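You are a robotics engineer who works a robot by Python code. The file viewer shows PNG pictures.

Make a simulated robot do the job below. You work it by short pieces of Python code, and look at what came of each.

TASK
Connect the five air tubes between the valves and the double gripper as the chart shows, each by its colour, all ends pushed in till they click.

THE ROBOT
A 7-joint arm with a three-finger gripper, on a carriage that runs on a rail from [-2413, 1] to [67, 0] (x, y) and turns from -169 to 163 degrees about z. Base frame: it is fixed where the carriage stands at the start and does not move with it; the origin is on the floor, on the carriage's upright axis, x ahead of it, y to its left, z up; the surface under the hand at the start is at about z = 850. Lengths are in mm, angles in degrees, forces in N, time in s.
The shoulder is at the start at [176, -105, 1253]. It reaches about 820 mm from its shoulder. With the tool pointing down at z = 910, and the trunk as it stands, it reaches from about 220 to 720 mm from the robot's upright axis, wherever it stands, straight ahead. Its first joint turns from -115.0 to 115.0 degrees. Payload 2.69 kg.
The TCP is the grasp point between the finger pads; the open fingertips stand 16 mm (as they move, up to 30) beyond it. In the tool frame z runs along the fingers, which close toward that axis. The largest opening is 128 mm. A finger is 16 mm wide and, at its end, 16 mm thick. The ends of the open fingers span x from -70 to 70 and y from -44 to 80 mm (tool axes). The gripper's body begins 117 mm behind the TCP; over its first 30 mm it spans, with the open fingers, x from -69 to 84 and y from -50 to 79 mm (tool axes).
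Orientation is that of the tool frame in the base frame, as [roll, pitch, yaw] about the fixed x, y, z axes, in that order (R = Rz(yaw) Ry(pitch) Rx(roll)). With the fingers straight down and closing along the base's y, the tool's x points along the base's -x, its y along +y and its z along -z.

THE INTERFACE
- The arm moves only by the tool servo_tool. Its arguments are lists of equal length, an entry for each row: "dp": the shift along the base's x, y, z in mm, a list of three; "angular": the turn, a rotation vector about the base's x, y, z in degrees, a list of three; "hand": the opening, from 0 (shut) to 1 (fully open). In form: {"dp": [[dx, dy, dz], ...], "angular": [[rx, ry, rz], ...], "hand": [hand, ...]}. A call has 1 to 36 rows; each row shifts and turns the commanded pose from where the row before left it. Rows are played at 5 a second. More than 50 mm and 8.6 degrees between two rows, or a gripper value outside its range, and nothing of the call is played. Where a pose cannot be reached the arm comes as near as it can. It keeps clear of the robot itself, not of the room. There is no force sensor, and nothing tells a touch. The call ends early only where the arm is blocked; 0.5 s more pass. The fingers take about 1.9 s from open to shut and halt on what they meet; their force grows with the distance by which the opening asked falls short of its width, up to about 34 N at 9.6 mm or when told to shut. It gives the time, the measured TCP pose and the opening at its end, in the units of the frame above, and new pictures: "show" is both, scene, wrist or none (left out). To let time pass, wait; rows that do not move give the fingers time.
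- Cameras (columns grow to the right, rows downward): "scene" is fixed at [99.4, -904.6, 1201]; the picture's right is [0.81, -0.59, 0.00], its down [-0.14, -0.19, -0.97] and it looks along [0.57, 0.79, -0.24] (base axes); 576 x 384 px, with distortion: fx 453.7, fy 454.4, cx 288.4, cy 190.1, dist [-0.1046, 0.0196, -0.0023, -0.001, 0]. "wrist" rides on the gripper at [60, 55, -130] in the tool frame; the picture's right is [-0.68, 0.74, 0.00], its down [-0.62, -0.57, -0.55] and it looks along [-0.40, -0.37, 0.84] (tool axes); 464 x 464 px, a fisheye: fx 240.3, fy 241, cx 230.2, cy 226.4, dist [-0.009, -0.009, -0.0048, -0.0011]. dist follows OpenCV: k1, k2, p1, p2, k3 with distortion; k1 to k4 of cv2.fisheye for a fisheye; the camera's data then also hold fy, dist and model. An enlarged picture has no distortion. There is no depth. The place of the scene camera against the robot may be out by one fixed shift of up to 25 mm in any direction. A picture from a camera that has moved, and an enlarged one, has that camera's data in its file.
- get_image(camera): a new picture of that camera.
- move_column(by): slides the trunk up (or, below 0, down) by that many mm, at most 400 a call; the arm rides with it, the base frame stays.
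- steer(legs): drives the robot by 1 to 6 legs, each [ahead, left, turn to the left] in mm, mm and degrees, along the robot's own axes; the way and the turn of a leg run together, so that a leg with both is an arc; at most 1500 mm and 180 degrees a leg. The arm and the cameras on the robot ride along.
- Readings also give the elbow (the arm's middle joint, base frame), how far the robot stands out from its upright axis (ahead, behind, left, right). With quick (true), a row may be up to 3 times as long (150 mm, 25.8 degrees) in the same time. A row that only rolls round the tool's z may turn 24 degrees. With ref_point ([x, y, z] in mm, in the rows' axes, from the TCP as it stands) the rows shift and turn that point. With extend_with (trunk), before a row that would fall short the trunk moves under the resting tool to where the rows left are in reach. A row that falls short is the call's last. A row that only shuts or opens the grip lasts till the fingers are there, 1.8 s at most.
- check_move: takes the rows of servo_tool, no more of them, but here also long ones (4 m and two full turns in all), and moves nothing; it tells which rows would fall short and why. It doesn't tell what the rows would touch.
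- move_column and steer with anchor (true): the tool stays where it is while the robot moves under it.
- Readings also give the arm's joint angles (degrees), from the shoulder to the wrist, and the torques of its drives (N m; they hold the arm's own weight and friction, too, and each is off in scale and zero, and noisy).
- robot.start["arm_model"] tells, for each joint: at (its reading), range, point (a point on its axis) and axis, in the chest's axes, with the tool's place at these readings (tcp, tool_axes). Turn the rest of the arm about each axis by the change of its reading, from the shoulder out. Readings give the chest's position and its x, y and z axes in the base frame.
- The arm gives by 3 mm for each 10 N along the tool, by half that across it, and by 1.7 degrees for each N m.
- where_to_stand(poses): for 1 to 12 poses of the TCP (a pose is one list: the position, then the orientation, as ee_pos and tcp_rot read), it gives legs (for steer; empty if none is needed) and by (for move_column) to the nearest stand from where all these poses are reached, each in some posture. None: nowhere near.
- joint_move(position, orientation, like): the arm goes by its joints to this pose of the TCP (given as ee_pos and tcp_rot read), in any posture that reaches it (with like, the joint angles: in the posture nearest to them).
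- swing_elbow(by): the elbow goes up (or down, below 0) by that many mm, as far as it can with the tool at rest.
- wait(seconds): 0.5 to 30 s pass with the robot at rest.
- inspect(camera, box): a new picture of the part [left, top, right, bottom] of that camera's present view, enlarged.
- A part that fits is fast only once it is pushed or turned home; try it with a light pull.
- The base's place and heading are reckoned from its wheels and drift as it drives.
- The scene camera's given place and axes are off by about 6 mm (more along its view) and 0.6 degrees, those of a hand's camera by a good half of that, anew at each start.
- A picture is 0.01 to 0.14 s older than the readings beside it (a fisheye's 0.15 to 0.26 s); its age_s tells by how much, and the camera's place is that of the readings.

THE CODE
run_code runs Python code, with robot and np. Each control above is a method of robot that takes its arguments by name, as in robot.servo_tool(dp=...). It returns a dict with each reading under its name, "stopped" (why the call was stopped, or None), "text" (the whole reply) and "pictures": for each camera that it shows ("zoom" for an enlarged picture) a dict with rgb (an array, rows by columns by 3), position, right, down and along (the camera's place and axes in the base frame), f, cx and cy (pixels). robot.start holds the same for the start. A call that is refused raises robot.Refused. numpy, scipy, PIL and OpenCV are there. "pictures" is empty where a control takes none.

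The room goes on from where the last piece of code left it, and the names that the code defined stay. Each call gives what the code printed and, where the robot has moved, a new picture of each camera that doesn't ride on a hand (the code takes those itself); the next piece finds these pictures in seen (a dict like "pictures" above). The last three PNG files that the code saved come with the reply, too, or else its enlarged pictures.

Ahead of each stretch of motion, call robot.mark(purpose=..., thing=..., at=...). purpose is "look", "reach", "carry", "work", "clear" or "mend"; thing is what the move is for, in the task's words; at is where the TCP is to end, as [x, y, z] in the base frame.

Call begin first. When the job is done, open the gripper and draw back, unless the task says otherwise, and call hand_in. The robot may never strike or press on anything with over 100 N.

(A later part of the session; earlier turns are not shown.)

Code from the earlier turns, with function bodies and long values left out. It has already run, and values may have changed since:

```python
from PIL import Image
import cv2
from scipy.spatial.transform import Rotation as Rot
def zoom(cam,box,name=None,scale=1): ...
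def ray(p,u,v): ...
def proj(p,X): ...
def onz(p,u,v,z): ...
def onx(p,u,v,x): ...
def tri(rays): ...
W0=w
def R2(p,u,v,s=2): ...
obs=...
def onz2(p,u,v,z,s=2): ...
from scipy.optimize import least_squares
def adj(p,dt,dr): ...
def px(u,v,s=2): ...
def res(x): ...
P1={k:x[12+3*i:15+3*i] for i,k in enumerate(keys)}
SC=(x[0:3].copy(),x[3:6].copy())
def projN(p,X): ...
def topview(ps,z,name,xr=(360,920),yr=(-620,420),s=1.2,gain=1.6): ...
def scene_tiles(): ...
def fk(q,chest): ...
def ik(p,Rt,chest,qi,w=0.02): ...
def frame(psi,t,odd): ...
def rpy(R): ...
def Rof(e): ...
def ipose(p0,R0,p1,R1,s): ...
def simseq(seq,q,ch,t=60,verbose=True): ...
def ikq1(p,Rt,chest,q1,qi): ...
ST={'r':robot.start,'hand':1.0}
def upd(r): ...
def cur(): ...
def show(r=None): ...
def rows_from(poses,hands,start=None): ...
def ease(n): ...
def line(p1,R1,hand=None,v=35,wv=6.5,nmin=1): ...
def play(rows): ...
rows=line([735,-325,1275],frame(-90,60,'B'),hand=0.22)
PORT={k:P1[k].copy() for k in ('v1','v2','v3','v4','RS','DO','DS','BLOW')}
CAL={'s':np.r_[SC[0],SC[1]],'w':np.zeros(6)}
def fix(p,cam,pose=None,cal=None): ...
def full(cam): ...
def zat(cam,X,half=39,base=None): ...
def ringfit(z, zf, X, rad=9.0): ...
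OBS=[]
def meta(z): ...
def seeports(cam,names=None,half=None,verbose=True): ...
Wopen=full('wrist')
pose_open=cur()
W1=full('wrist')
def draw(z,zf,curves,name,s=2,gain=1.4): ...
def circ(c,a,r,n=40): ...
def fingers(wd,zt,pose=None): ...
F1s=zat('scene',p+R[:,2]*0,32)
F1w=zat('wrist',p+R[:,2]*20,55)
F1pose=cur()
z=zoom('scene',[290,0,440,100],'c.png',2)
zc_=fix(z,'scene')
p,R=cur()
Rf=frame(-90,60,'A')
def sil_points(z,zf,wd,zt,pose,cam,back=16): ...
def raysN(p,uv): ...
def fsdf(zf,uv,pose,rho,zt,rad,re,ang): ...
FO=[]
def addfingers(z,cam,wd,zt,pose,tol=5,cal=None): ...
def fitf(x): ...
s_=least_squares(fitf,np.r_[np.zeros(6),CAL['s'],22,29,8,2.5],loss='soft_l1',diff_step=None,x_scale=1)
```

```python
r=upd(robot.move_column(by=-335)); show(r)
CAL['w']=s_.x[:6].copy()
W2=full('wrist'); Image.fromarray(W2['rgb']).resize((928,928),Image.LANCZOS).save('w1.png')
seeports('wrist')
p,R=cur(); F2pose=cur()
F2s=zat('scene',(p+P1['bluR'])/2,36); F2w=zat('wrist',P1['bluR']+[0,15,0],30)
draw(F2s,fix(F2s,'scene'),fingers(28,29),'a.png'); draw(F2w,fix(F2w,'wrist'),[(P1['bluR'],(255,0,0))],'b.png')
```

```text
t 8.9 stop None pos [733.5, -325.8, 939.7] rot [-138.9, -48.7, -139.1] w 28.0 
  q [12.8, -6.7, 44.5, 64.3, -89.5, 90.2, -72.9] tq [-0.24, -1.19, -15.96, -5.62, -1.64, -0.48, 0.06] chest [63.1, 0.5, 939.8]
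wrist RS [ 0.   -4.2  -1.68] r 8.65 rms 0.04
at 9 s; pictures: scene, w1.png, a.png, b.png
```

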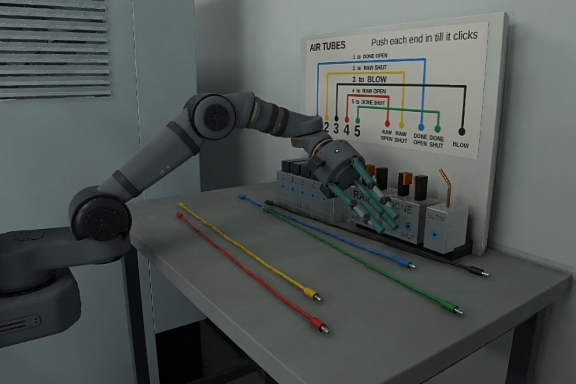

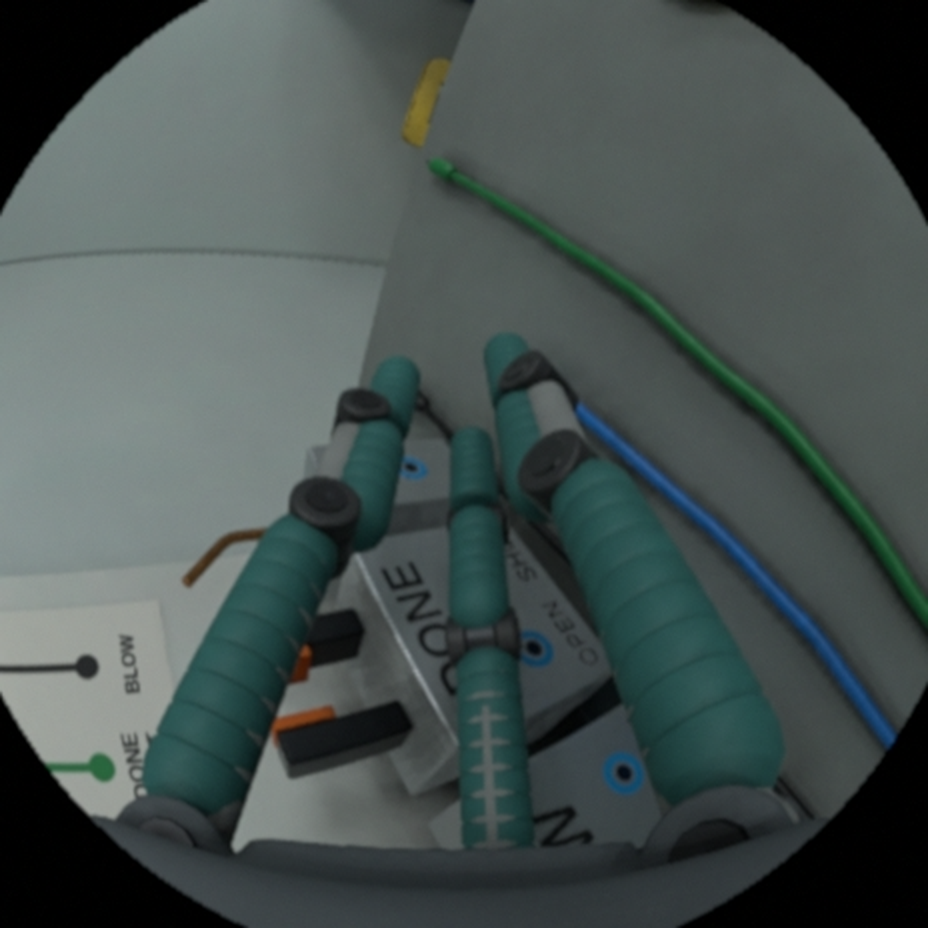

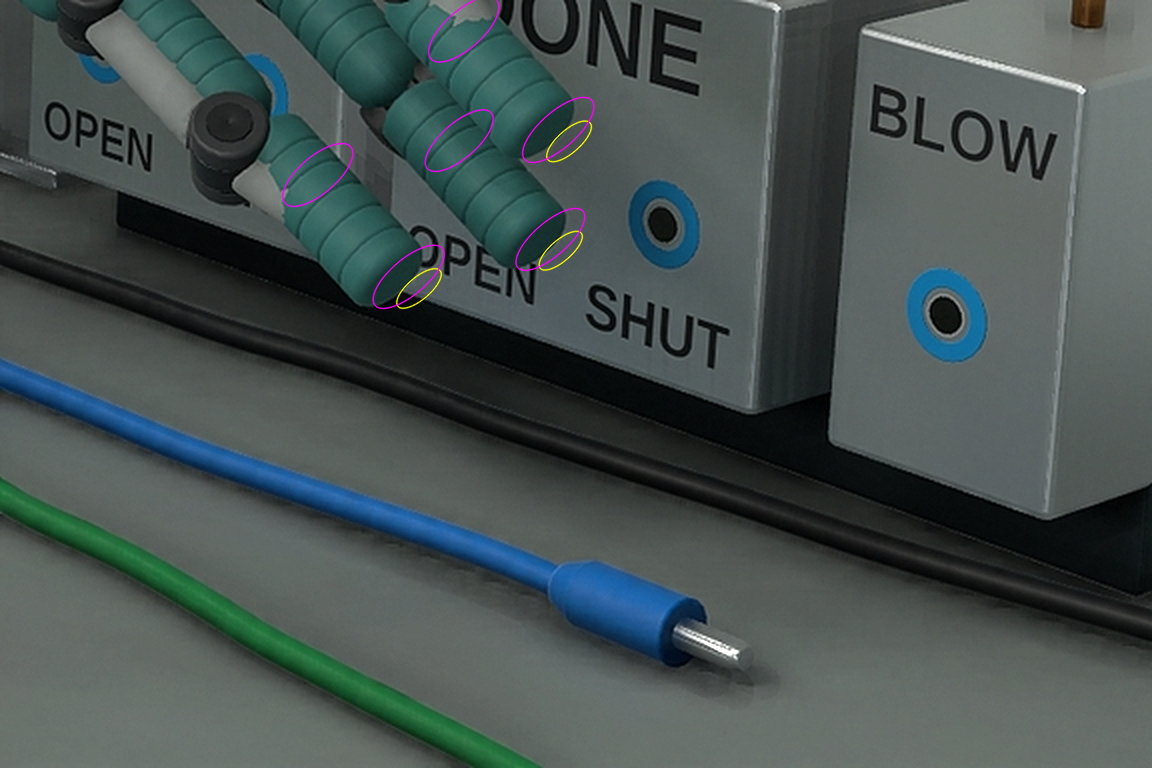

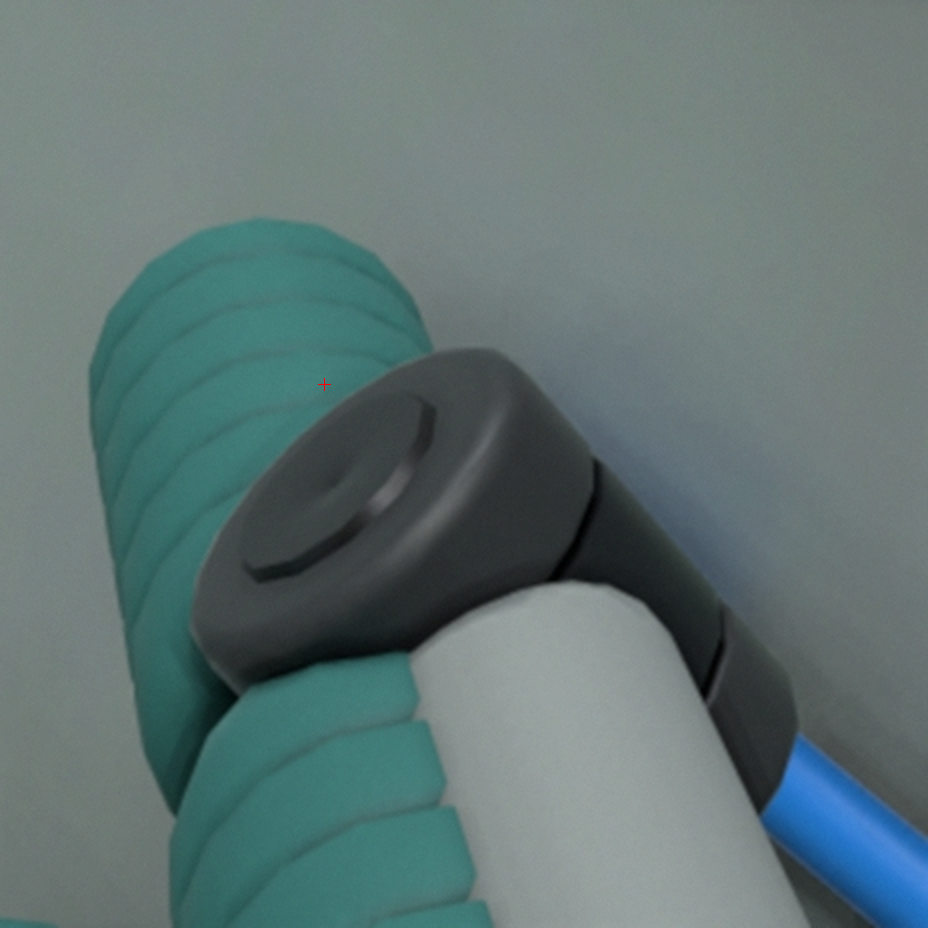

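```python
b=full('wrist')
Ga=zat('wrist',PORT['DO'],24,b); Gb=zat('wrist',PORT['BLOW'],20,b); Gc=zat('wrist',P1['grnR']+[0,15,0],20,b)
ims=[draw(g,g,[],None,s=1) for g in (Ga,Gb,Gc)]
Image.fromarray(np.hstack(ims)).save('a.png')
Gd=zat('scene',p+R[:,2]*20,20); draw(Gd,Gd,[],'b.png')
Ge=zat('scene',P1['bluR']+[0,20,0],16); draw(Ge,Ge,[],'c.png')
```

```text
at 9 s; pictures: a.png, b.png, c.png
```

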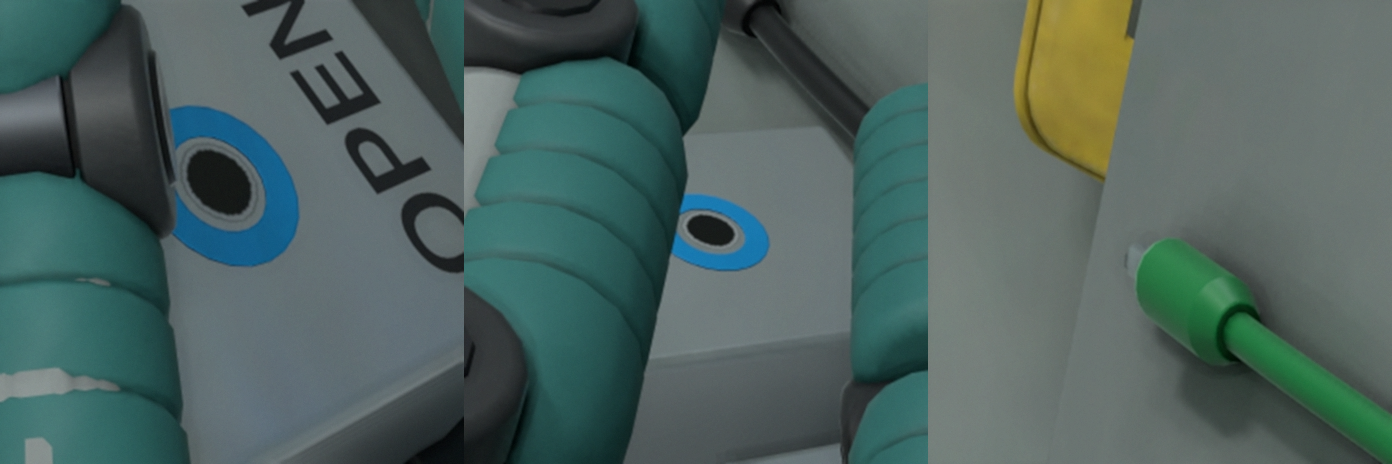

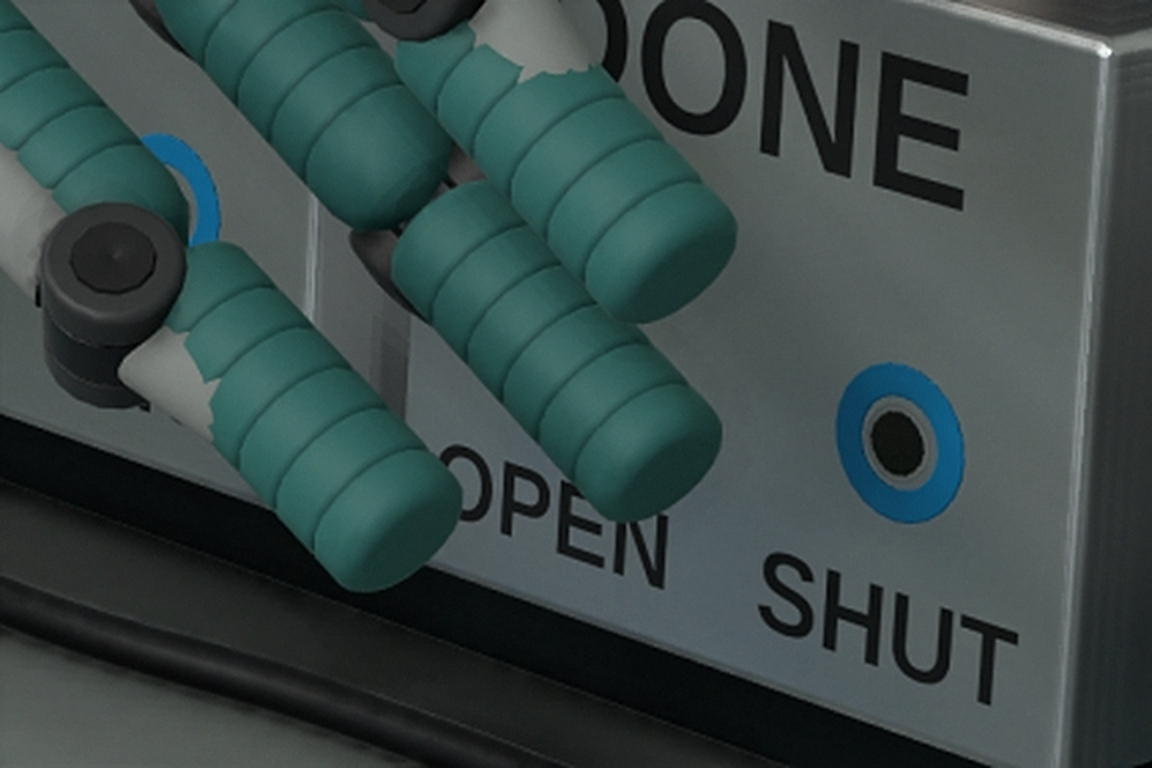

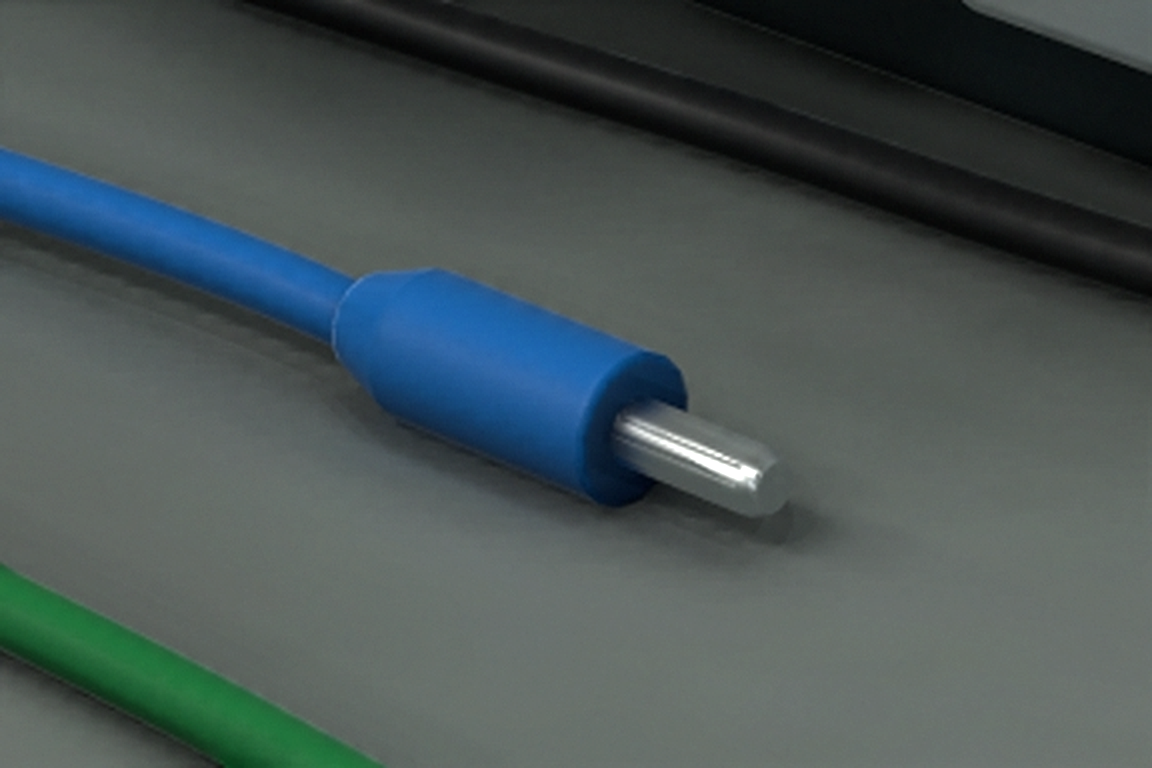

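```python
def addobs(cam,k,z,uv,pose=None,t=None): OBS.append(dict(cam=cam,k=k,z=meta(z),uv=np.array(uv,float),pose=pose or cur(),t=ST['r']['time_s'] if t is None else t))
addobs('wrist','DO',Ga,(218.5,182)); addobs('wrist','BLOW',Gb,(710.5-464,230))
pose0=(np.array(robot.start['ee_pos']),Rof(robot.start['tcp_rot']))
for k,((a,u,v),(b_,u2,v2)) in obs.items():
    if k not in PORT: addobs('scene',k,a,px(u,v),pose0,0)
    addobs('wrist',k,b_,px(u2,v2),pose0,0)
TIPS=[] # fingertip end faces in the scene camera: picture, pose, time, opening, azimuth, uv
for zz,ps,tt,pts in ((F1s,F1pose,4.5,{-30:(748,331),90:(566,536),210:(734,546)}),(Gd,F2pose,8.9,{-30:(679,277),90:(402,546),210:(665,474)})):
    for a,uv in pts.items(): TIPS.append((meta(zz),ps,tt,28,a,px(*uv)))
FO=[o for o in FO if o['cam']=='wrist']
for o in FO: o['uv']=o['uv'][::4]; o['ang']=o['ang'][::4]
PL={k:P1[k].copy() for k in P1 if k not in PORT}
def bundle():
    global CAL
    pk=list(PORT); lk=list(PL); ts=sorted(set(o['t'] for o in OBS if o['cam']=='wrist')|set(t[2] for t in TIPS))
    def unpack(x):
        cal={'w':x[:6],'s':x[6:12]}; i=20
        X={k:np.array([x[12]+x[13]*(x[i+j]+130)/1000,x[i+j],x[14]+x[19]*(x[i+j]+130)/1000]) for j,k in enumerate(pk)}; i+=len(pk)
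        for j,k in enumerate(lk): X[k]=x[i+3*j:i+3*j+3]
        i+=3*len(lk); E={t:x[i+6*j:i+6*j+6] for j,t in enumerate(ts)}
        return cal,X,E
    def f(x):
        cal,X,E=unpack(x); r=[]
        for o in OBS:
            zf=fix(o['z'],o['cam'],o['pose'],cal)
            if o['cam']=='wrist':
                e=E[o['t']]; zf=adj(zf,e[:3]+np.cross(np.radians(e[3:]),zf['position']-o['pose'][0]),e[3:])
            oo,d=ray(zf,*o['uv']); v=X[o['k']]-oo; L=np.linalg.norm(v)
            sg=(0.15 if o['k'] in PORT else 0.5)*(1 if o['cam']=='scene' else max(1,L/200)*(2 if o['t']==0 and o['k'] in PORT else 1))
            r+=list(np.cross(v,d)/sg)
        for z,(p,R),t,wd,a,uv in TIPS:
            e=E[t]; c=p+e[:3]+R@np.array([(wd/2+8)*np.cos(np.radians(a)),(wd/2+8)*np.sin(np.radians(a)),x[16]])
            oo,d=ray(fix(z,'scene',None,cal),*uv); r+=list(np.cross(c-oo,d)/0.4)
        for o in FO: r+=list(fsdf(fix(o['z'],'wrist',o['pose'],cal),o['uv'],o['pose'],o['wd']/2+8+x[15],x[16],x[17],3,o['ang'])[0]/0.4)
        for k in lk: r.append((X[k][2]-x[18])/0.7)
        for t in ts: r+=list(E[t]/(np.array([2,2,.6,.15,.15,.25]) if t==0 else np.array([.6,.6,.6,.12,.12,.12])))
        r+=list(x[:3]/3)+list(x[3:6]/0.3)+list(x[6:9]/14)+list(x[9:12]/0.5)+[x[15]/0.2,(x[16]-29.5)/0.7,(x[17]-8)/0.1,x[13]/4,x[19]/1.5]
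        return np.array(r)
    x0=np.concatenate([CAL['w'],CAL['s'],[805.5,0,906,0,29.5,8,857,0],[PORT[k][1] for k in pk]]+[PL[k] for k in lk]+[np.zeros(6*len(ts))])
    s=least_squares(f,x0,loss='soft_l1',max_nfev=15); x=s.x; cal,X,E=unpack(x)
    CAL={k:v.copy() for k,v in cal.items()}
    for k in pk: PORT[k]=X[k].copy()
    for k in lk: PL[k]=X[k].copy()
    print('rms',np.sqrt(np.mean(s.fun**2)),'w',x[:6],'s',x[6:12],'\n rest',x[12:20])
    sd=np.sqrt(np.diag(np.linalg.inv(s.jac.T@s.jac))); print(' sd',sd[:21])
    for t in ts: print(t,E[t])
    return x
import time; t0=time.time(); xb=bundle(); print(time.time()-t0)
for k,v in {**PORT,**PL}.items(): print(k,v)
```

```text
rms 0.9535383678516204 w [-3.37 -3.47  2.1  -0.04 -0.11  0.23] s [ -2.84   2.   -10.73   0.19  -0.19   0.52] 
 rest [806.51   0.51 905.36   0.25  27.29   7.97 857.23   0.97]
 sd [0.54 0.48 2.07 0.16 0.17 0.13 2.73 2.14 2.33 0.09 0.18 0.18 1.62 3.04 1.27 0.14 1.66 0.07 1.36 1.27 3.4 ]
0 [-0.71  0.31  0.2  -0.02 -0.01  0.2 ]
1.3 [-0.8  -0.21  0.47  0.1   0.05  0.13]
4.5 [-0.14  0.11  0.02  0.   -0.   -0.  ]
8.9 [-1.06  2.07 -0.14 -0.03 -0.83  0.  ]
11.67066240310669
v1 [806.64 124.84 905.61]
v2 [806.62  79.66 905.57]
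v3 [806.59  34.54 905.52]
v4 [806.57 -10.7  905.48]
RS [ 806.46 -215.39  905.28]
DO [ 806.43 -277.62  905.22]
DS [ 806.41 -325.96  905.17]
BLOW [ 806.37 -392.34  905.11]
v5 [806.55 -55.7  905.44]
RO [ 806.49 -167.25  905.33]
redR [ 461.97 -482.44  857.72]
yelR [ 515.1  -401.18  857.64]
grnR [ 659.08 -562.84  857.18]
bluR [ 741.8  -402.93  856.94]
blkR [ 821.04 -508.22  856.69]
bluL [743.75 278.73 857.56]
blkL [771.85 173.03 856.92]
grnL [730.79 117.04 857.22]
yelL [556.25 281.87 856.72]
redL [516.54 198.5  857.69]
at 9 s; pictures: none, as the robot has not moved
```

```python
ALL={**PORT,**PL}
for o in OBS:
    zf=fix(o['z'],o['cam'],o['pose']); oo,d=ray(zf,*o['uv']); v=ALL[o['k']]-oo; e=d*(v@d)-v
    if o['cam']=='wrist': print(o['t'],o['cam'],o['k'],e,round(np.linalg.norm(v)))
for z,(p,R),t,wd,a,uv in TIPS:
    c=p+R@np.array([(wd/2+8)*np.cos(np.radians(a)),(wd/2+8)*np.sin(np.radians(a)),xb[16]]); oo,d=ray(fix(z,'scene'),*uv); v=c-oo; print(t,a,d*(v@d)-v)
np.set_printoptions(precision=4)
for z,(p,R) in ((W0,pose0),(Wopen,pose_open),(W1,F1pose),(W2,F2pose)):
    print(R.T@(z['position']-p),R.T@z['right'],R.T@z['along'])
np.set_printoptions(precision=2)
p,R,_=fk(np.array(ST['r']['joint angles']),np.array(ST['r']['chest position'])); print(p,rpy(R),ST['r']['chest axes'])
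```

```text
1.3 wrist v3 [ 1.49 -2.25 -0.51] 705
1.3 wrist v4 [ 1.53 -2.17 -0.21] 683
1.3 wrist DO [ 0.68 -1.21  0.44] 605
1.3 wrist DS [ 0.57 -0.74  0.47] 603
1.3 wrist BLOW [ 0.5  -0.05  0.43] 606
8.9 wrist RS [-0.12 -2.07 -0.3 ] 187
8.9 wrist DO [-0.62 -1.54 -0.06] 194
8.9 wrist BLOW [-0.84 -0.69 -0.05] 250
0 wrist redR [ 1.27 -0.49  0.42] 541
0 wrist yelR [ 1.2  -0.83  0.5 ] 538
0 wrist grnR [ 0.2   0.42 -0.07] 637
0 wrist bluR [ 0.03 -0.14  0.04] 645
0 wrist blkR [-0.51  1.01 -0.81] 714
0 wrist BLOW [ 0.01 -1.99  0.28] 650
0 wrist DS [ 0.03 -1.91  0.01] 647
0 wrist DO [ 0.47 -2.12  0.23] 649
0 wrist RS [ 0.61 -2.42  0.01] 657
0 wrist v1 [ 1.68 -1.38  0.3 ] 792
0 wrist v2 [ 1.89 -1.98  0.11] 767
0 wrist v3 [ 1.81 -1.82  0.35] 743
0 wrist v4 [ 1.35 -1.59  0.23] 722
0 wrist bluL [ 4.01 -1.82  0.95] 886
0 wrist blkL [ 3.76 -1.97  1.19] 831
0 wrist grnL [ 3.56 -2.08  0.85] 777
0 wrist yelL [ 2.75 -0.74  0.22] 823
0 wrist redL [ 2.06 -1.05 -0.41] 753
4.5 -30 [-0.12  0.08  0.37]
4.5 90 [-0.18  0.22 -0.27]
4.5 210 [-0.06  0.08 -0.06]
8.9 -30 [-1.99  2.17 -0.33]
8.9 90 [-2.54  2.5  -0.59]
8.9 210 [-2.05  2.26 -0.27]
[  58.3252   55.0748 -129.0947] [-0.677   0.736  -0.0027] [-0.4064 -0.3707  0.8351]
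[  59.9533   55.3789 -128.9884] [-0.6763  0.7366 -0.0028] [-0.4064 -0.3698  0.8355]
[  58.6529   54.3867 -129.8623] [-0.6761  0.7368 -0.002 ] [-0.4043 -0.3686  0.8371]
[  58.488    55.034  -130.1643] [-0.6777  0.7354 -0.0019] [-0.4042 -0.3704  0.8363]
[ 731.79 -325.77  938.58] [-138.94  -48.63 -139.28] [[1.0, 0.0017, 0.0], [-0.0017, 1.0, 0.0], [0.0, 0.0, 1.0]]
at 9 s; pictures: none, as the robot has not moved
```

```python
MS=[(R.T@(z['position']-p),R.T@np.stack([z['right'],z['down'],z['along']],1)) for z,(p,R) in ((W0,pose0),(Wopen,pose_open),(W1,F1pose),(W2,F2pose))]
pc0=np.mean([m[0] for m in MS],0); Rc0=Rot.from_matrix([m[1] for m in MS]).mean().as_matrix()
def campose(z):
    R=Rot.from_matrix(np.stack([z['right'],z['down'],z['along']],1)@Rc0.T).as_matrix(); return z['position']-R@pc0,R
def fix(p,cam,pose=None,cal=None):
    c=(cal or CAL)
    if cam=='scene': return adj(p,c['s'][:3],c['s'][3:6])
    t,R=pose or cur(); q=dict(p); M=R@Rot.from_rotvec(np.radians(c['w'][3:6])).as_matrix()@Rc0
    q['position']=t+R@(pc0+c['w'][:3]); q['right'],q['down'],q['along']=M.T; return q
for o in OBS:
    if o['cam']=='wrist': o['pose']=ipose(*o['pose'],*campose(o['z']),0.5)
p89=[o['pose'] for o in OBS if o['t']==8.9][0]
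TIPS=[(z,p89 if t==8.9 else ps,t,wd,a,uv) for z,ps,t,wd,a,uv in TIPS]
import inspect as _i
def bundle(nfev=15):
    global CAL
    pk=list(PORT); lk=list(PL); ts=sorted(set(o['t'] for o in OBS if o['cam']=='wrist')|set(t[2] for t in TIPS))
    def unpack(x):
        cal={'w':x[:6],'s':x[6:12]}; i=20
        X={k:np.array([x[12]+x[13]*(x[i+j]+130)/1000,x[i+j],x[14]+x[19]*(x[i+j]+130)/1000]) for j,k in enumerate(pk)}; i+=len(pk)
        for j,k in enumerate(lk): X[k]=x[i+3*j:i+3*j+3]
        i+=3*len(lk); E={t:x[i+6*j:i+6*j+6] for j,t in enumerate(ts)}
        return cal,X,E
    def f(x):
        cal,X,E=unpack(x); r=[]
        for o in OBS:
            ps=o['pose']
            if o['cam']=='wrist': e=E[o['t']]; ps=(ps[0]+e[:3],Rot.from_rotvec(np.radians(e[3:])).as_matrix()@ps[1])
            oo,d=ray(fix(o['z'],o['cam'],ps,cal),*o['uv']); v=X[o['k']]-oo; L=np.linalg.norm(v)
            sg=(0.15 if o['k'] in PORT else 0.5)*(1 if o['cam']=='scene' else max(1,L/200)*(2 if o['t']==0 and o['k'] in PORT else 1))
            r+=list(np.cross(v,d)/sg)
        for z,(p,R),t,wd,a,uv in TIPS:
            e=E[t]; c=p+e[:3]+R@np.array([(wd/2+8)*np.cos(np.radians(a)),(wd/2+8)*np.sin(np.radians(a)),x[16]])
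            oo,d=ray(fix(z,'scene',None,cal),*uv); r+=list(np.cross(c-oo,d)/0.4)
        for o in FO: r+=list(fsdf(fix(o['z'],'wrist',o['pose'],cal),o['uv'],o['pose'],o['wd']/2+8+x[15],x[16],x[17],3,o['ang'])[0]/0.4)
        for k in lk: r.append((X[k][2]-x[18])/0.7)
        for t in ts: r+=list(E[t]/(np.array([3,3,1.5,.25,.25,.25]) if t<8 else np.array([.6,.6,.6,.15,.15,.15])))
        r+=list(x[:3]/3)+list(x[3:6]/0.3)+list(x[6:9]/14)+list(x[9:12]/0.5)+[x[15]/0.2,(x[16]-29.5)/0.7,(x[17]-8)/0.1,x[13]/4,x[19]/1.5]
        return np.array(r)
    x0=np.concatenate([CAL['w'],CAL['s'],[PORT['RO'][0],0,PORT['RO'][2],0,29.5,8,857,0],[PORT[k][1] for k in pk]]+[PL[k] for k in lk]+[np.zeros(6*len(ts))])
    s=least_squares(f,x0,loss='soft_l1',max_nfev=nfev); x=s.x; cal,X,E=unpack(x)
    CAL={k:v.copy() for k,v in cal.items()}
    for k in pk: PORT[k]=X[k].copy()
    for k in lk: PL[k]=X[k].copy()
    print('rms',np.sqrt(np.mean(s.fun**2)),'w',x[:6],'s',x[6:12],'\n rest',x[12:20])
    sd=np.sqrt(np.diag(np.linalg.inv(s.jac.T@s.jac))); print(' sd',sd[:21])
    for t in ts: print(t,E[t])
    return x
xb=bundle(25)
for k,v in {**PORT,**PL}.items(): print(k,v)
zf=fix(Ge,'scene'); zz=PL['bluR'][2]
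A_=[onz2(zf,*q,zz) for q in ((773,487),(640,429),(425,343),(368,320))]
print(A_,[np.linalg.norm(a-A_[0]).round(1) for a in A_])
```

```text
rms 0.8221194214576659 w [-3.35 -3.56  5.44  0.18 -0.31  0.31] s [  2.41   2.19 -12.5    0.13  -0.2    0.5 ] 
 rest [807.86   1.13 904.75   0.11  29.19   7.93 856.74  -0.18]
 sd [0.65 0.52 1.34 0.18 0.21 0.14 3.62 2.7  2.69 0.09 0.18 0.18 1.12 3.15 0.86 0.13 0.76 0.07 1.09 1.12 2.83]
0 [ 1.23  0.32  0.1  -0.11 -0.02  0.1 ]
1.3 [-2.2  -1.13  1.1   0.07 -0.08  0.04]
4.5 [ 1.29 -1.68 -1.59 -0.   -0.    0.  ]
8.9 [-0.03  0.08  0.03 -0.02 -0.98 -0.02]
v1 [808.14 118.36 904.7 ]
v2 [808.09  73.44 904.71]
v3 [808.04  28.66 904.72]
v4 [807.99 -16.32 904.72]
RS [ 807.76 -219.91  904.76]
DO [ 807.69 -281.87  904.77]
DS [ 807.64 -329.88  904.78]
BLOW [ 807.56 -395.83  904.79]
v5 [807.94 -61.15 904.73]
RO [ 807.82 -172.06  904.75]
redR [ 465.91 -484.51  857.05]
yelR [ 518.71 -403.79  857.01]
grnR [ 662.   -564.85  856.72]
bluR [ 743.98 -406.03  856.55]
blkR [ 822.72 -510.81  856.43]
bluL [745.84 271.39 856.77]
blkL [772.78 164.81 856.56]
grnL [732.58 110.17 856.69]
yelL [558.22 271.35 856.6 ]
redL [519.82 191.39 857.  ]
[array([ 743.38, -406.32,  856.55]), array([ 744.01, -392.54,  856.55]), array([ 743.78, -370.57,  856.55]), array([ 743.75, -364.57,  856.55])] [np.float64(0.0), np.float64(13.8), np.float64(35.8), np.float64(41.8)]
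at 9 s; pictures: none, as the robot has not moved
```

```python
from scipy.ndimage import map_coordinates
DIM=dict(rs=6.75,a0=14.0,a1=36.5,a2=42.0,rt=4.4,rstem=2.9)
ZT=29.2
def cmask(rgb,col):
    h=cv2.cvtColor(cv2.GaussianBlur(rgb,(0,0),0.8).astype(np.float32)/255,cv2.COLOR_RGB2HSV); H,S,V=h[...,0],h[...,1],h[...,2]
    if col=='teal': return (H>158)&(H<188)&(S>0.3)&(V>0.09)
    if col=='blu': return (H>205)&(H<230)&(S>0.5)
    if col=='grn': return (H>110)&(H<153)&(S>0.38)
    if col=='yel': return (H>38)&(H<64)&(S>0.45)
    if col=='red': return ((H>340)|(H<15))&(S>0.4)
    if col=='blk': return (V<BLKV)&(S<0.35)&~((H>80)&(H<200)&(S>0.2))
BLKV=0.2
def edgepts(z,col,excl=('teal',),step=3,reach=3.0):
    rgb=z['rgb']; m=cmask(rgb,col).astype(np.uint8); m=cv2.morphologyEx(m,cv2.MORPH_OPEN,np.ones((3,3),np.uint8)); m=cv2.morphologyEx(m,cv2.MORPH_CLOSE,np.ones((5,5),np.uint8))
    ex=np.zeros_like(m)
    for e in excl:
        if e!=col: ex|=cv2.morphologyEx(cmask(rgb,e).astype(np.uint8),cv2.MORPH_OPEN,np.ones((5,5),np.uint8))
    ex=cv2.dilate(ex,np.ones((9,9),np.uint8))
    cs,_=cv2.findContours(m,cv2.RETR_LIST,cv2.CHAIN_APPROX_NONE); cs=[c[::step,0,:] for c in cs if len(c)>40]
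    if not cs: return np.zeros((0,2)),np.zeros((0,2))
    q=np.concatenate(cs); H,W=m.shape
    q=q[(q[:,0]>6)&(q[:,0]<W-7)&(q[:,1]>6)&(q[:,1]<H-7)]; q=q[ex[q[:,1],q[:,0]]==0]
    t=cv2.GaussianBlur(m.astype(np.float32),(0,0),2); g=-np.stack([cv2.Sobel(t,cv2.CV_32F,1,0),cv2.Sobel(t,cv2.CV_32F,0,1)],-1)[q[:,1],q[:,0]]
    g/=np.linalg.norm(g,axis=1)[:,None]+1e-9
    s=np.linspace(-reach,reach,25); Pp=q[:,None,:]+g[:,None,:]*(s[None,:,None]+0.5); f=cv2.GaussianBlur(rgb.astype(np.float32),(0,0),0.6)
    pr=np.stack([map_coordinates(f[...,c],[Pp[...,1],Pp[...,0]],order=1) for c in range(3)],-1)
    gr=(np.diff(pr,axis=1)**2).sum(-1); gr=np.maximum(gr-0.4*gr.max(1,keepdims=True),0); sm=(s[1:]+s[:-1])/2+0.5
    return q+g*((gr*sm).sum(1)/(gr.sum(1)+1e-9))[:,None],g
def psdf(zf,uv,tip,ax,D=None):
    D=D or DIM; o,d=raysN(zf,uv); c=tip-ax*27
    s=((c-o)@d.T)[:,None]+np.linspace(-22,22,147)[None]; X=o+s[...,None]*d[:,None,:]-tip
    a=-(X@ax); r=np.sqrt(np.maximum((X*X).sum(-1)-a*a,0))
    k=(D['rs']-D['rt'])/(D['a2']-D['a1'])
    sd=np.maximum.reduce([r-D['rs'],D['a0']-a,a-D['a2'],(r-D['rs']+k*(a-D['a1']))/np.hypot(1,k),(r-D['rs']+D['a0']-a+0.5)/1.414])
    i=sd.argmin(1); n=np.arange(len(i)); return sd[n,i],a[n,i],r[n,i]
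def axis(h,pt=0):
    h,pt=np.radians([h,pt]); return np.array([np.cos(h)*np.cos(pt),np.sin(h)*np.cos(pt),np.sin(pt)])
def select(fun,uv,g,tol):
    s0=fun(uv); s1=fun(uv+g*2)[0]; s2=fun(uv+np.c_[-g[:,1],g[:,0]]*2)[0]
    return (np.abs(s0[0])<tol)&((s1-s0[0])>1.5*np.abs(s2-s0[0])),s0
def fitplug(views,col,tip,h,pt=0,sig=(5,5,5,10,10),tols=(3,1.2,0.5),picks=()):
    x0=np.r_[tip,h,pt]; x=x0.copy(); E=[edgepts(z,col) for z,zf in views]
    for tol in tols:
        U=[]
        for (z,zf),(uv,g) in zip(views,E):
            if len(uv)==0: U.append(uv); continue
            k,s0=select(lambda w:psdf(zf,w,x[:3],axis(*x[3:])),uv,g,tol); U.append(uv[k&(s0[1]<DIM['a2']-1)&(s0[2]>4.2)])
        def f(y):
            r=[psdf(zf,u,y[:3],axis(*y[3:]))[0]/0.25 for (z,zf),u in zip(views,U) if len(u)]
            for i,a,uv in picks:
                o,d=ray(views[i][1],*uv); r.append(np.cross(y[:3]-a*axis(*y[3:])-o,d)/0.08)
            return np.concatenate(r+[(y-x0)/np.array(sig)])
        s=least_squares(f,x,loss='soft_l1',jac=lambda y:np.stack([(f(y+e)-f(y-e))/0.1 for e in np.eye(5)*0.05],1),max_nfev=25); x=s.x
    sd=np.sqrt(np.diag(np.linalg.inv(s.jac.T@s.jac)))
    print('plug',x,'sd',sd,'n',[len(u) for u in U],'rms %.2f'%(0.25*np.sqrt(np.mean(s.fun**2))))
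    return x,U
def plugcurves(tip,ax,col=(255,255,0)):
    D=DIM; return [(circ(tip-ax*a,ax,r),col) for a,r in((0,2.1),(1,D['rstem']),(D['a0'],D['rs']),(D['a1'],D['rs']),(D['a2'],D['rt']))]
def marks(im,U,s=2,col=(255,0,0)):
    for u,v in U: cv2.circle(im,(int(round((u+.5)*s-.5)),int(round((v+.5)*s-.5))),1,col,-1)
    return im
ims=[]
for zz,k,h in((Ge,'bluR',-90),(zat('scene',PL['redR']+[0,20,0],24),'redR',-93),(zat('scene',PL['grnR']+[0,20,0],24),'grnR',-93)):
    zf=fix(zz,'scene'); x,U=fitplug([(zz,zf)],k[:3],PL[k],h,0,sig=(5,5,.01,10,.5))
    def f(y):
        D=dict(DIM,rs=y[0],a1=y[1],rt=y[2]); return psdf(zf,U[0],np.r_[y[3:5],x[2]],axis(y[5]),D)[0]
    y=least_squares(f,np.r_[6.75,36.5,4.4,x[:2],x[3]],diff_step=None,jac=lambda y:np.stack([(f(y+e)-f(y-e))/0.1 for e in np.eye(6)*0.05],1),loss='soft_l1',f_scale=0.15).x; print('  dims',y)
    ims.append(marks(draw(zz,zf,plugcurves(x[:3],axis(*x[3:])),None),U[0]))
for n,im in zip('abc',ims): Image.fromarray(im).save(n+'.png')
```

```text
plug [ 743.   -405.37  856.55  -94.89    2.23] sd [0.36 0.36 0.01 0.71 0.44] n [90] rms 0.30
  dims [   6.39   36.27    4.29  743.31 -406.94  -90.25]
plug [ 466.04 -483.2   857.05  -97.5     2.76] sd [0.26 0.31 0.01 0.53 0.45] n [76] rms 0.34
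  dims [   6.34   36.56    4.25  466.03 -485.13  -94.48]
plug [ 660.86 -563.68  856.72 -101.47    3.11] sd [0.34 0.33 0.01 0.79 0.51] n [72] rms 0.34
  dims [   6.36   36.17    4.14  660.92 -565.46  -96.42]
at 9 s; pictures: a.png, b.png, c.png
```

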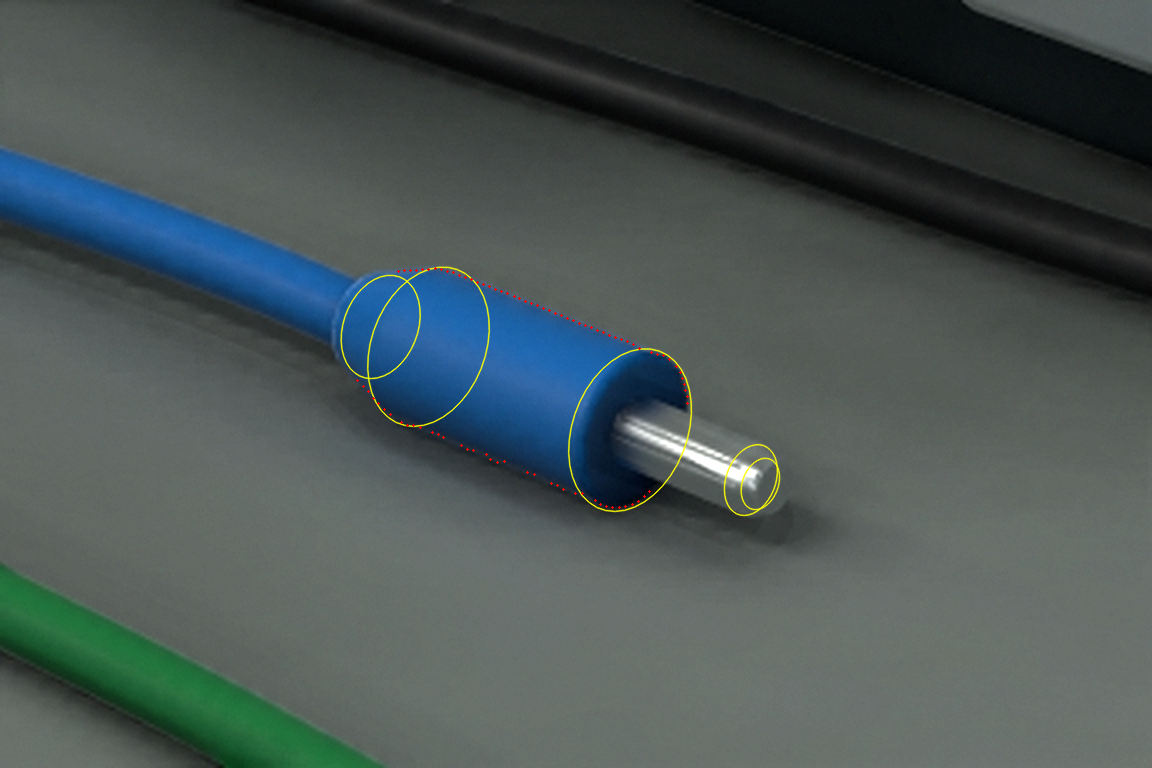

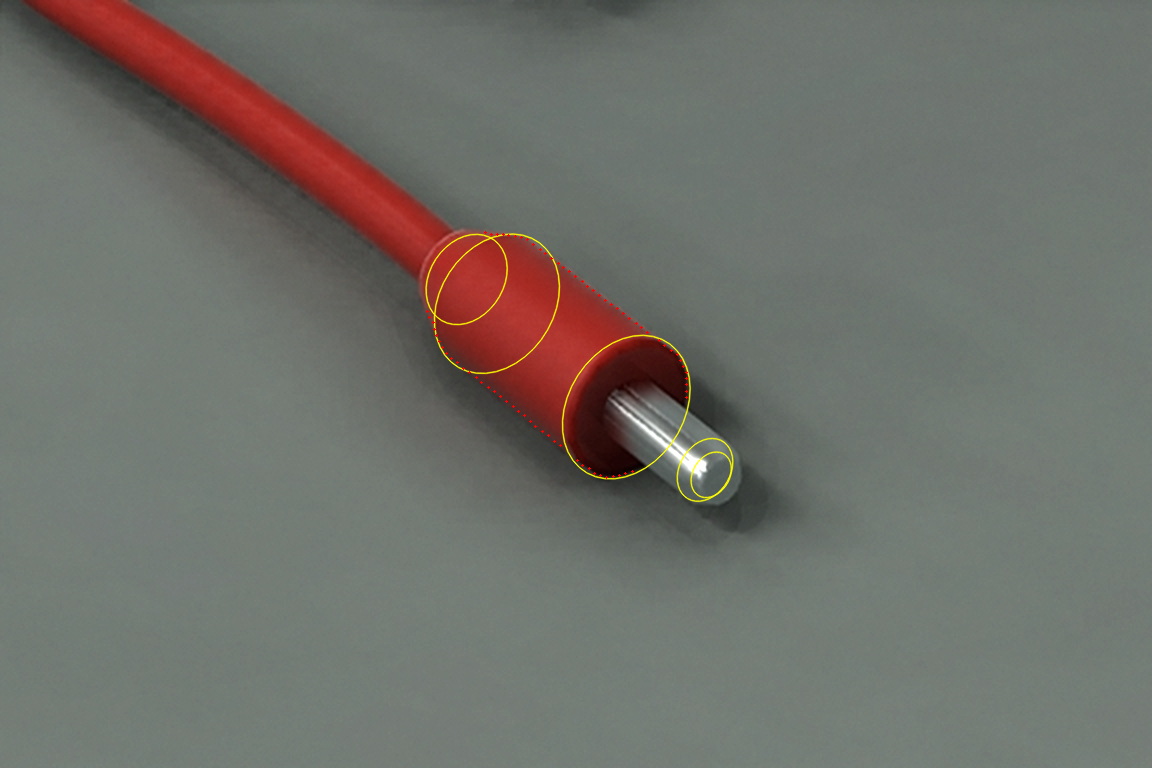

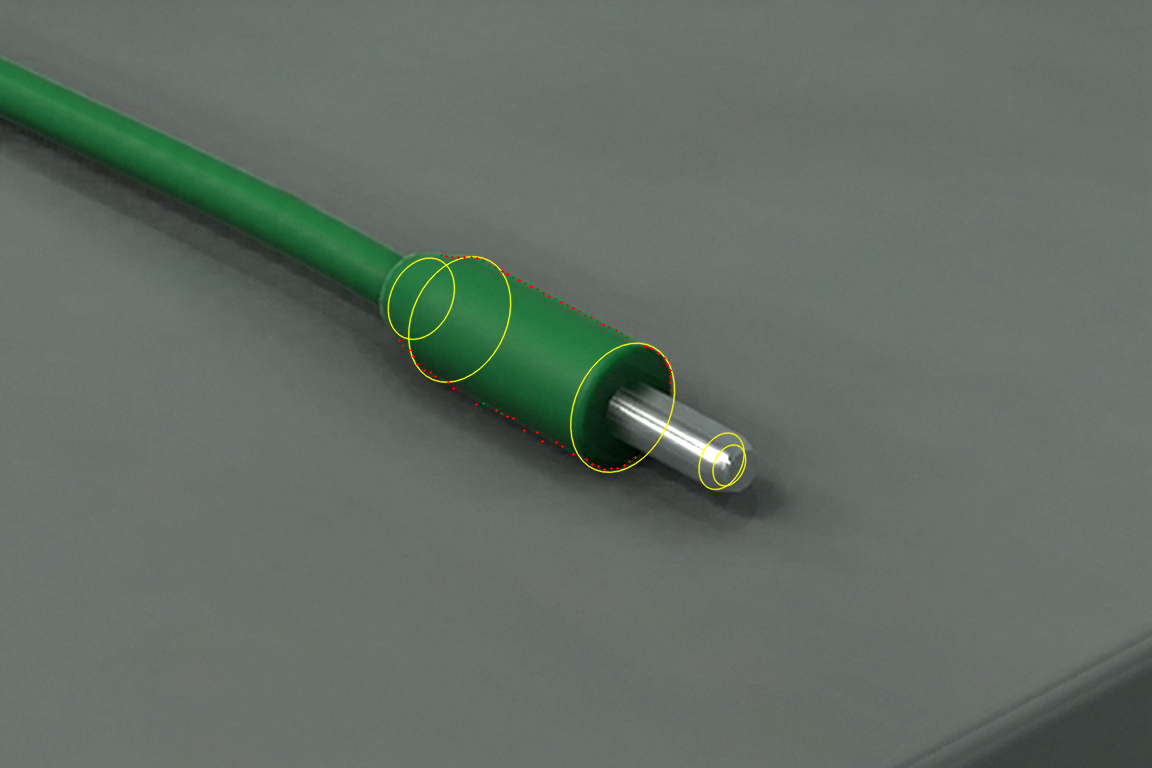

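```python
DIM.update(rs=6.4,a1=36.3,rt=4.3,rstem=3.0)
TILT=60
def tcp_for(G,h,t=None,u=-8.4,zc=26.2):
    F=frame(h,t or TILT,'A'); return np.array(G)-F@np.array([0,u,zc])
def fsel(zf,pose,wd,uv):
    A=np.radians([90,-30,210]); E=[fsdf(zf,uv,pose,wd/2+8.1,ZT,7.95,3,np.full(len(uv),a)) for a in A]
    D=np.array([e[0] for e in E]); j=np.abs(D).argmin(0); n=np.arange(len(uv))
    return D[j,n],np.array([e[1] for e in E])[j,n],j
def regscene(z,wd=None,pose=None,tols=(4,1.5,0.6),init=None):
    # shift the scene camera sideways so that it agrees with the fingertips here
    wd=ST['r']['gripper_width'] if wd is None else wd; pose=pose or cur(); zf=fix(z,'scene')
    uv,g=edgepts(z,'teal',excl=()); v=pose[0]-zf['position']; v/=np.linalg.norm(v); e1=np.cross(v,[0,0,1]); e1/=np.linalg.norm(e1); e2=np.cross(e1,v)
    sh=lambda x:adj(zf,x[0]*e1+x[1]*e2,[0,0,0]); x=np.zeros(2) if init is None else np.array(init,float)
    k=fsel(sh(x),pose,wd,uv); k=(np.abs(k[0])<tols[0]+3)&(k[1]>ZT-30); uv,g=uv[k],g[k]
    for tol in tols:
        k,s0=select(lambda w:fsel(sh(x),pose,wd,w),uv,g,tol); k&=s0[1]>ZT-22; u=uv[k]; an=np.radians([90,-30,210])[s0[2][k]]
        f=lambda y:fsdf(sh(y),u,pose,wd/2+8.1,ZT,7.95,3,an)[0]/0.2
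        s=least_squares(f,x,loss='soft_l1',jac=lambda y:np.stack([(f(y+e)-f(y-e))/0.1 for e in np.eye(2)*0.05],1),max_nfev=20); x=s.x
    print('scene shift',x,'n',len(u),'rms %.2f'%(0.2*np.sqrt(np.mean(s.fun**2))))
    return sh(x),u
def fing(pose=None,wd=None):
    return [c for i,c in enumerate(fingers((ST['r']['gripper_width'] if wd is None else wd)+0.2,ZT,pose)) if i%3==1]
def measure(col,tip,h,pt=0,sig=(5,5,5,10,10),wd=None,extra=(),reg=True,tols=(3,1.2,0.5),hs=20,hw=36):
    global LV
    p,R=cur(); c=(p+R[:,2]*24+np.array(tip))/2
    zs=zat('scene',c,hs); zw=zat('wrist',np.array(tip)-axis(h,pt)*14,hw); zwf=fix(zw,'wrist')
    zsf,uf=regscene(zs,wd) if reg else (fix(zs,'scene'),[])
    LV=[(zs,zsf),(zw,zwf)]
    x,U=fitplug(LV,col,tip,h,pt,sig,tols); cv=plugcurves(x[:3],axis(*x[3:]))+fing(wd=wd)+list(extra)
    Image.fromarray(marks(marks(draw(zs,zsf,cv,None),U[0]),uf,col=(255,255,255))).save('a.png')
    Image.fromarray(marks(draw(zw,zwf,cv,None),U[1])).save('b.png')
    return x
tip=np.array([743.3,-406.9,856.6]); h=-90.2
tg=tcp_for(tip-axis(h)*33.5+[0,0,1],h); print(tg)
robot.mark(purpose='reach',thing='blue tube, gripper end',at=[float(v) for v in tg])
play(line(tg+[0,2,11],frame(h,60,'B'),v=14))
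x=measure('blu',tip,h,0,sig=(5,5,5,10,1))
```

```text
[ 743.48 -354.91  877.97]
t 10.3 stop None pos [743.5, -352.7, 887.6] rot [-139.9, -48.4, -138.8] w 28.0 
  q [14.8, -6.0, 51.7, 62.0, -88.6, 84.8, -67.6] tq [-0.22, -0.83, -17.51, -5.5, -1.55, -0.29, 0.05] chest [63.3, 0.5, 939.8]
scene shift [-0.56  0.2 ] n 174 rms 0.14
plug [ 745.31 -406.19  855.67  -83.93   -3.17] sd [0.29 0.12 0.22 0.74 0.54] n [77, 21] rms 0.22
at 10 s; pictures: scene, a.png, b.png
```

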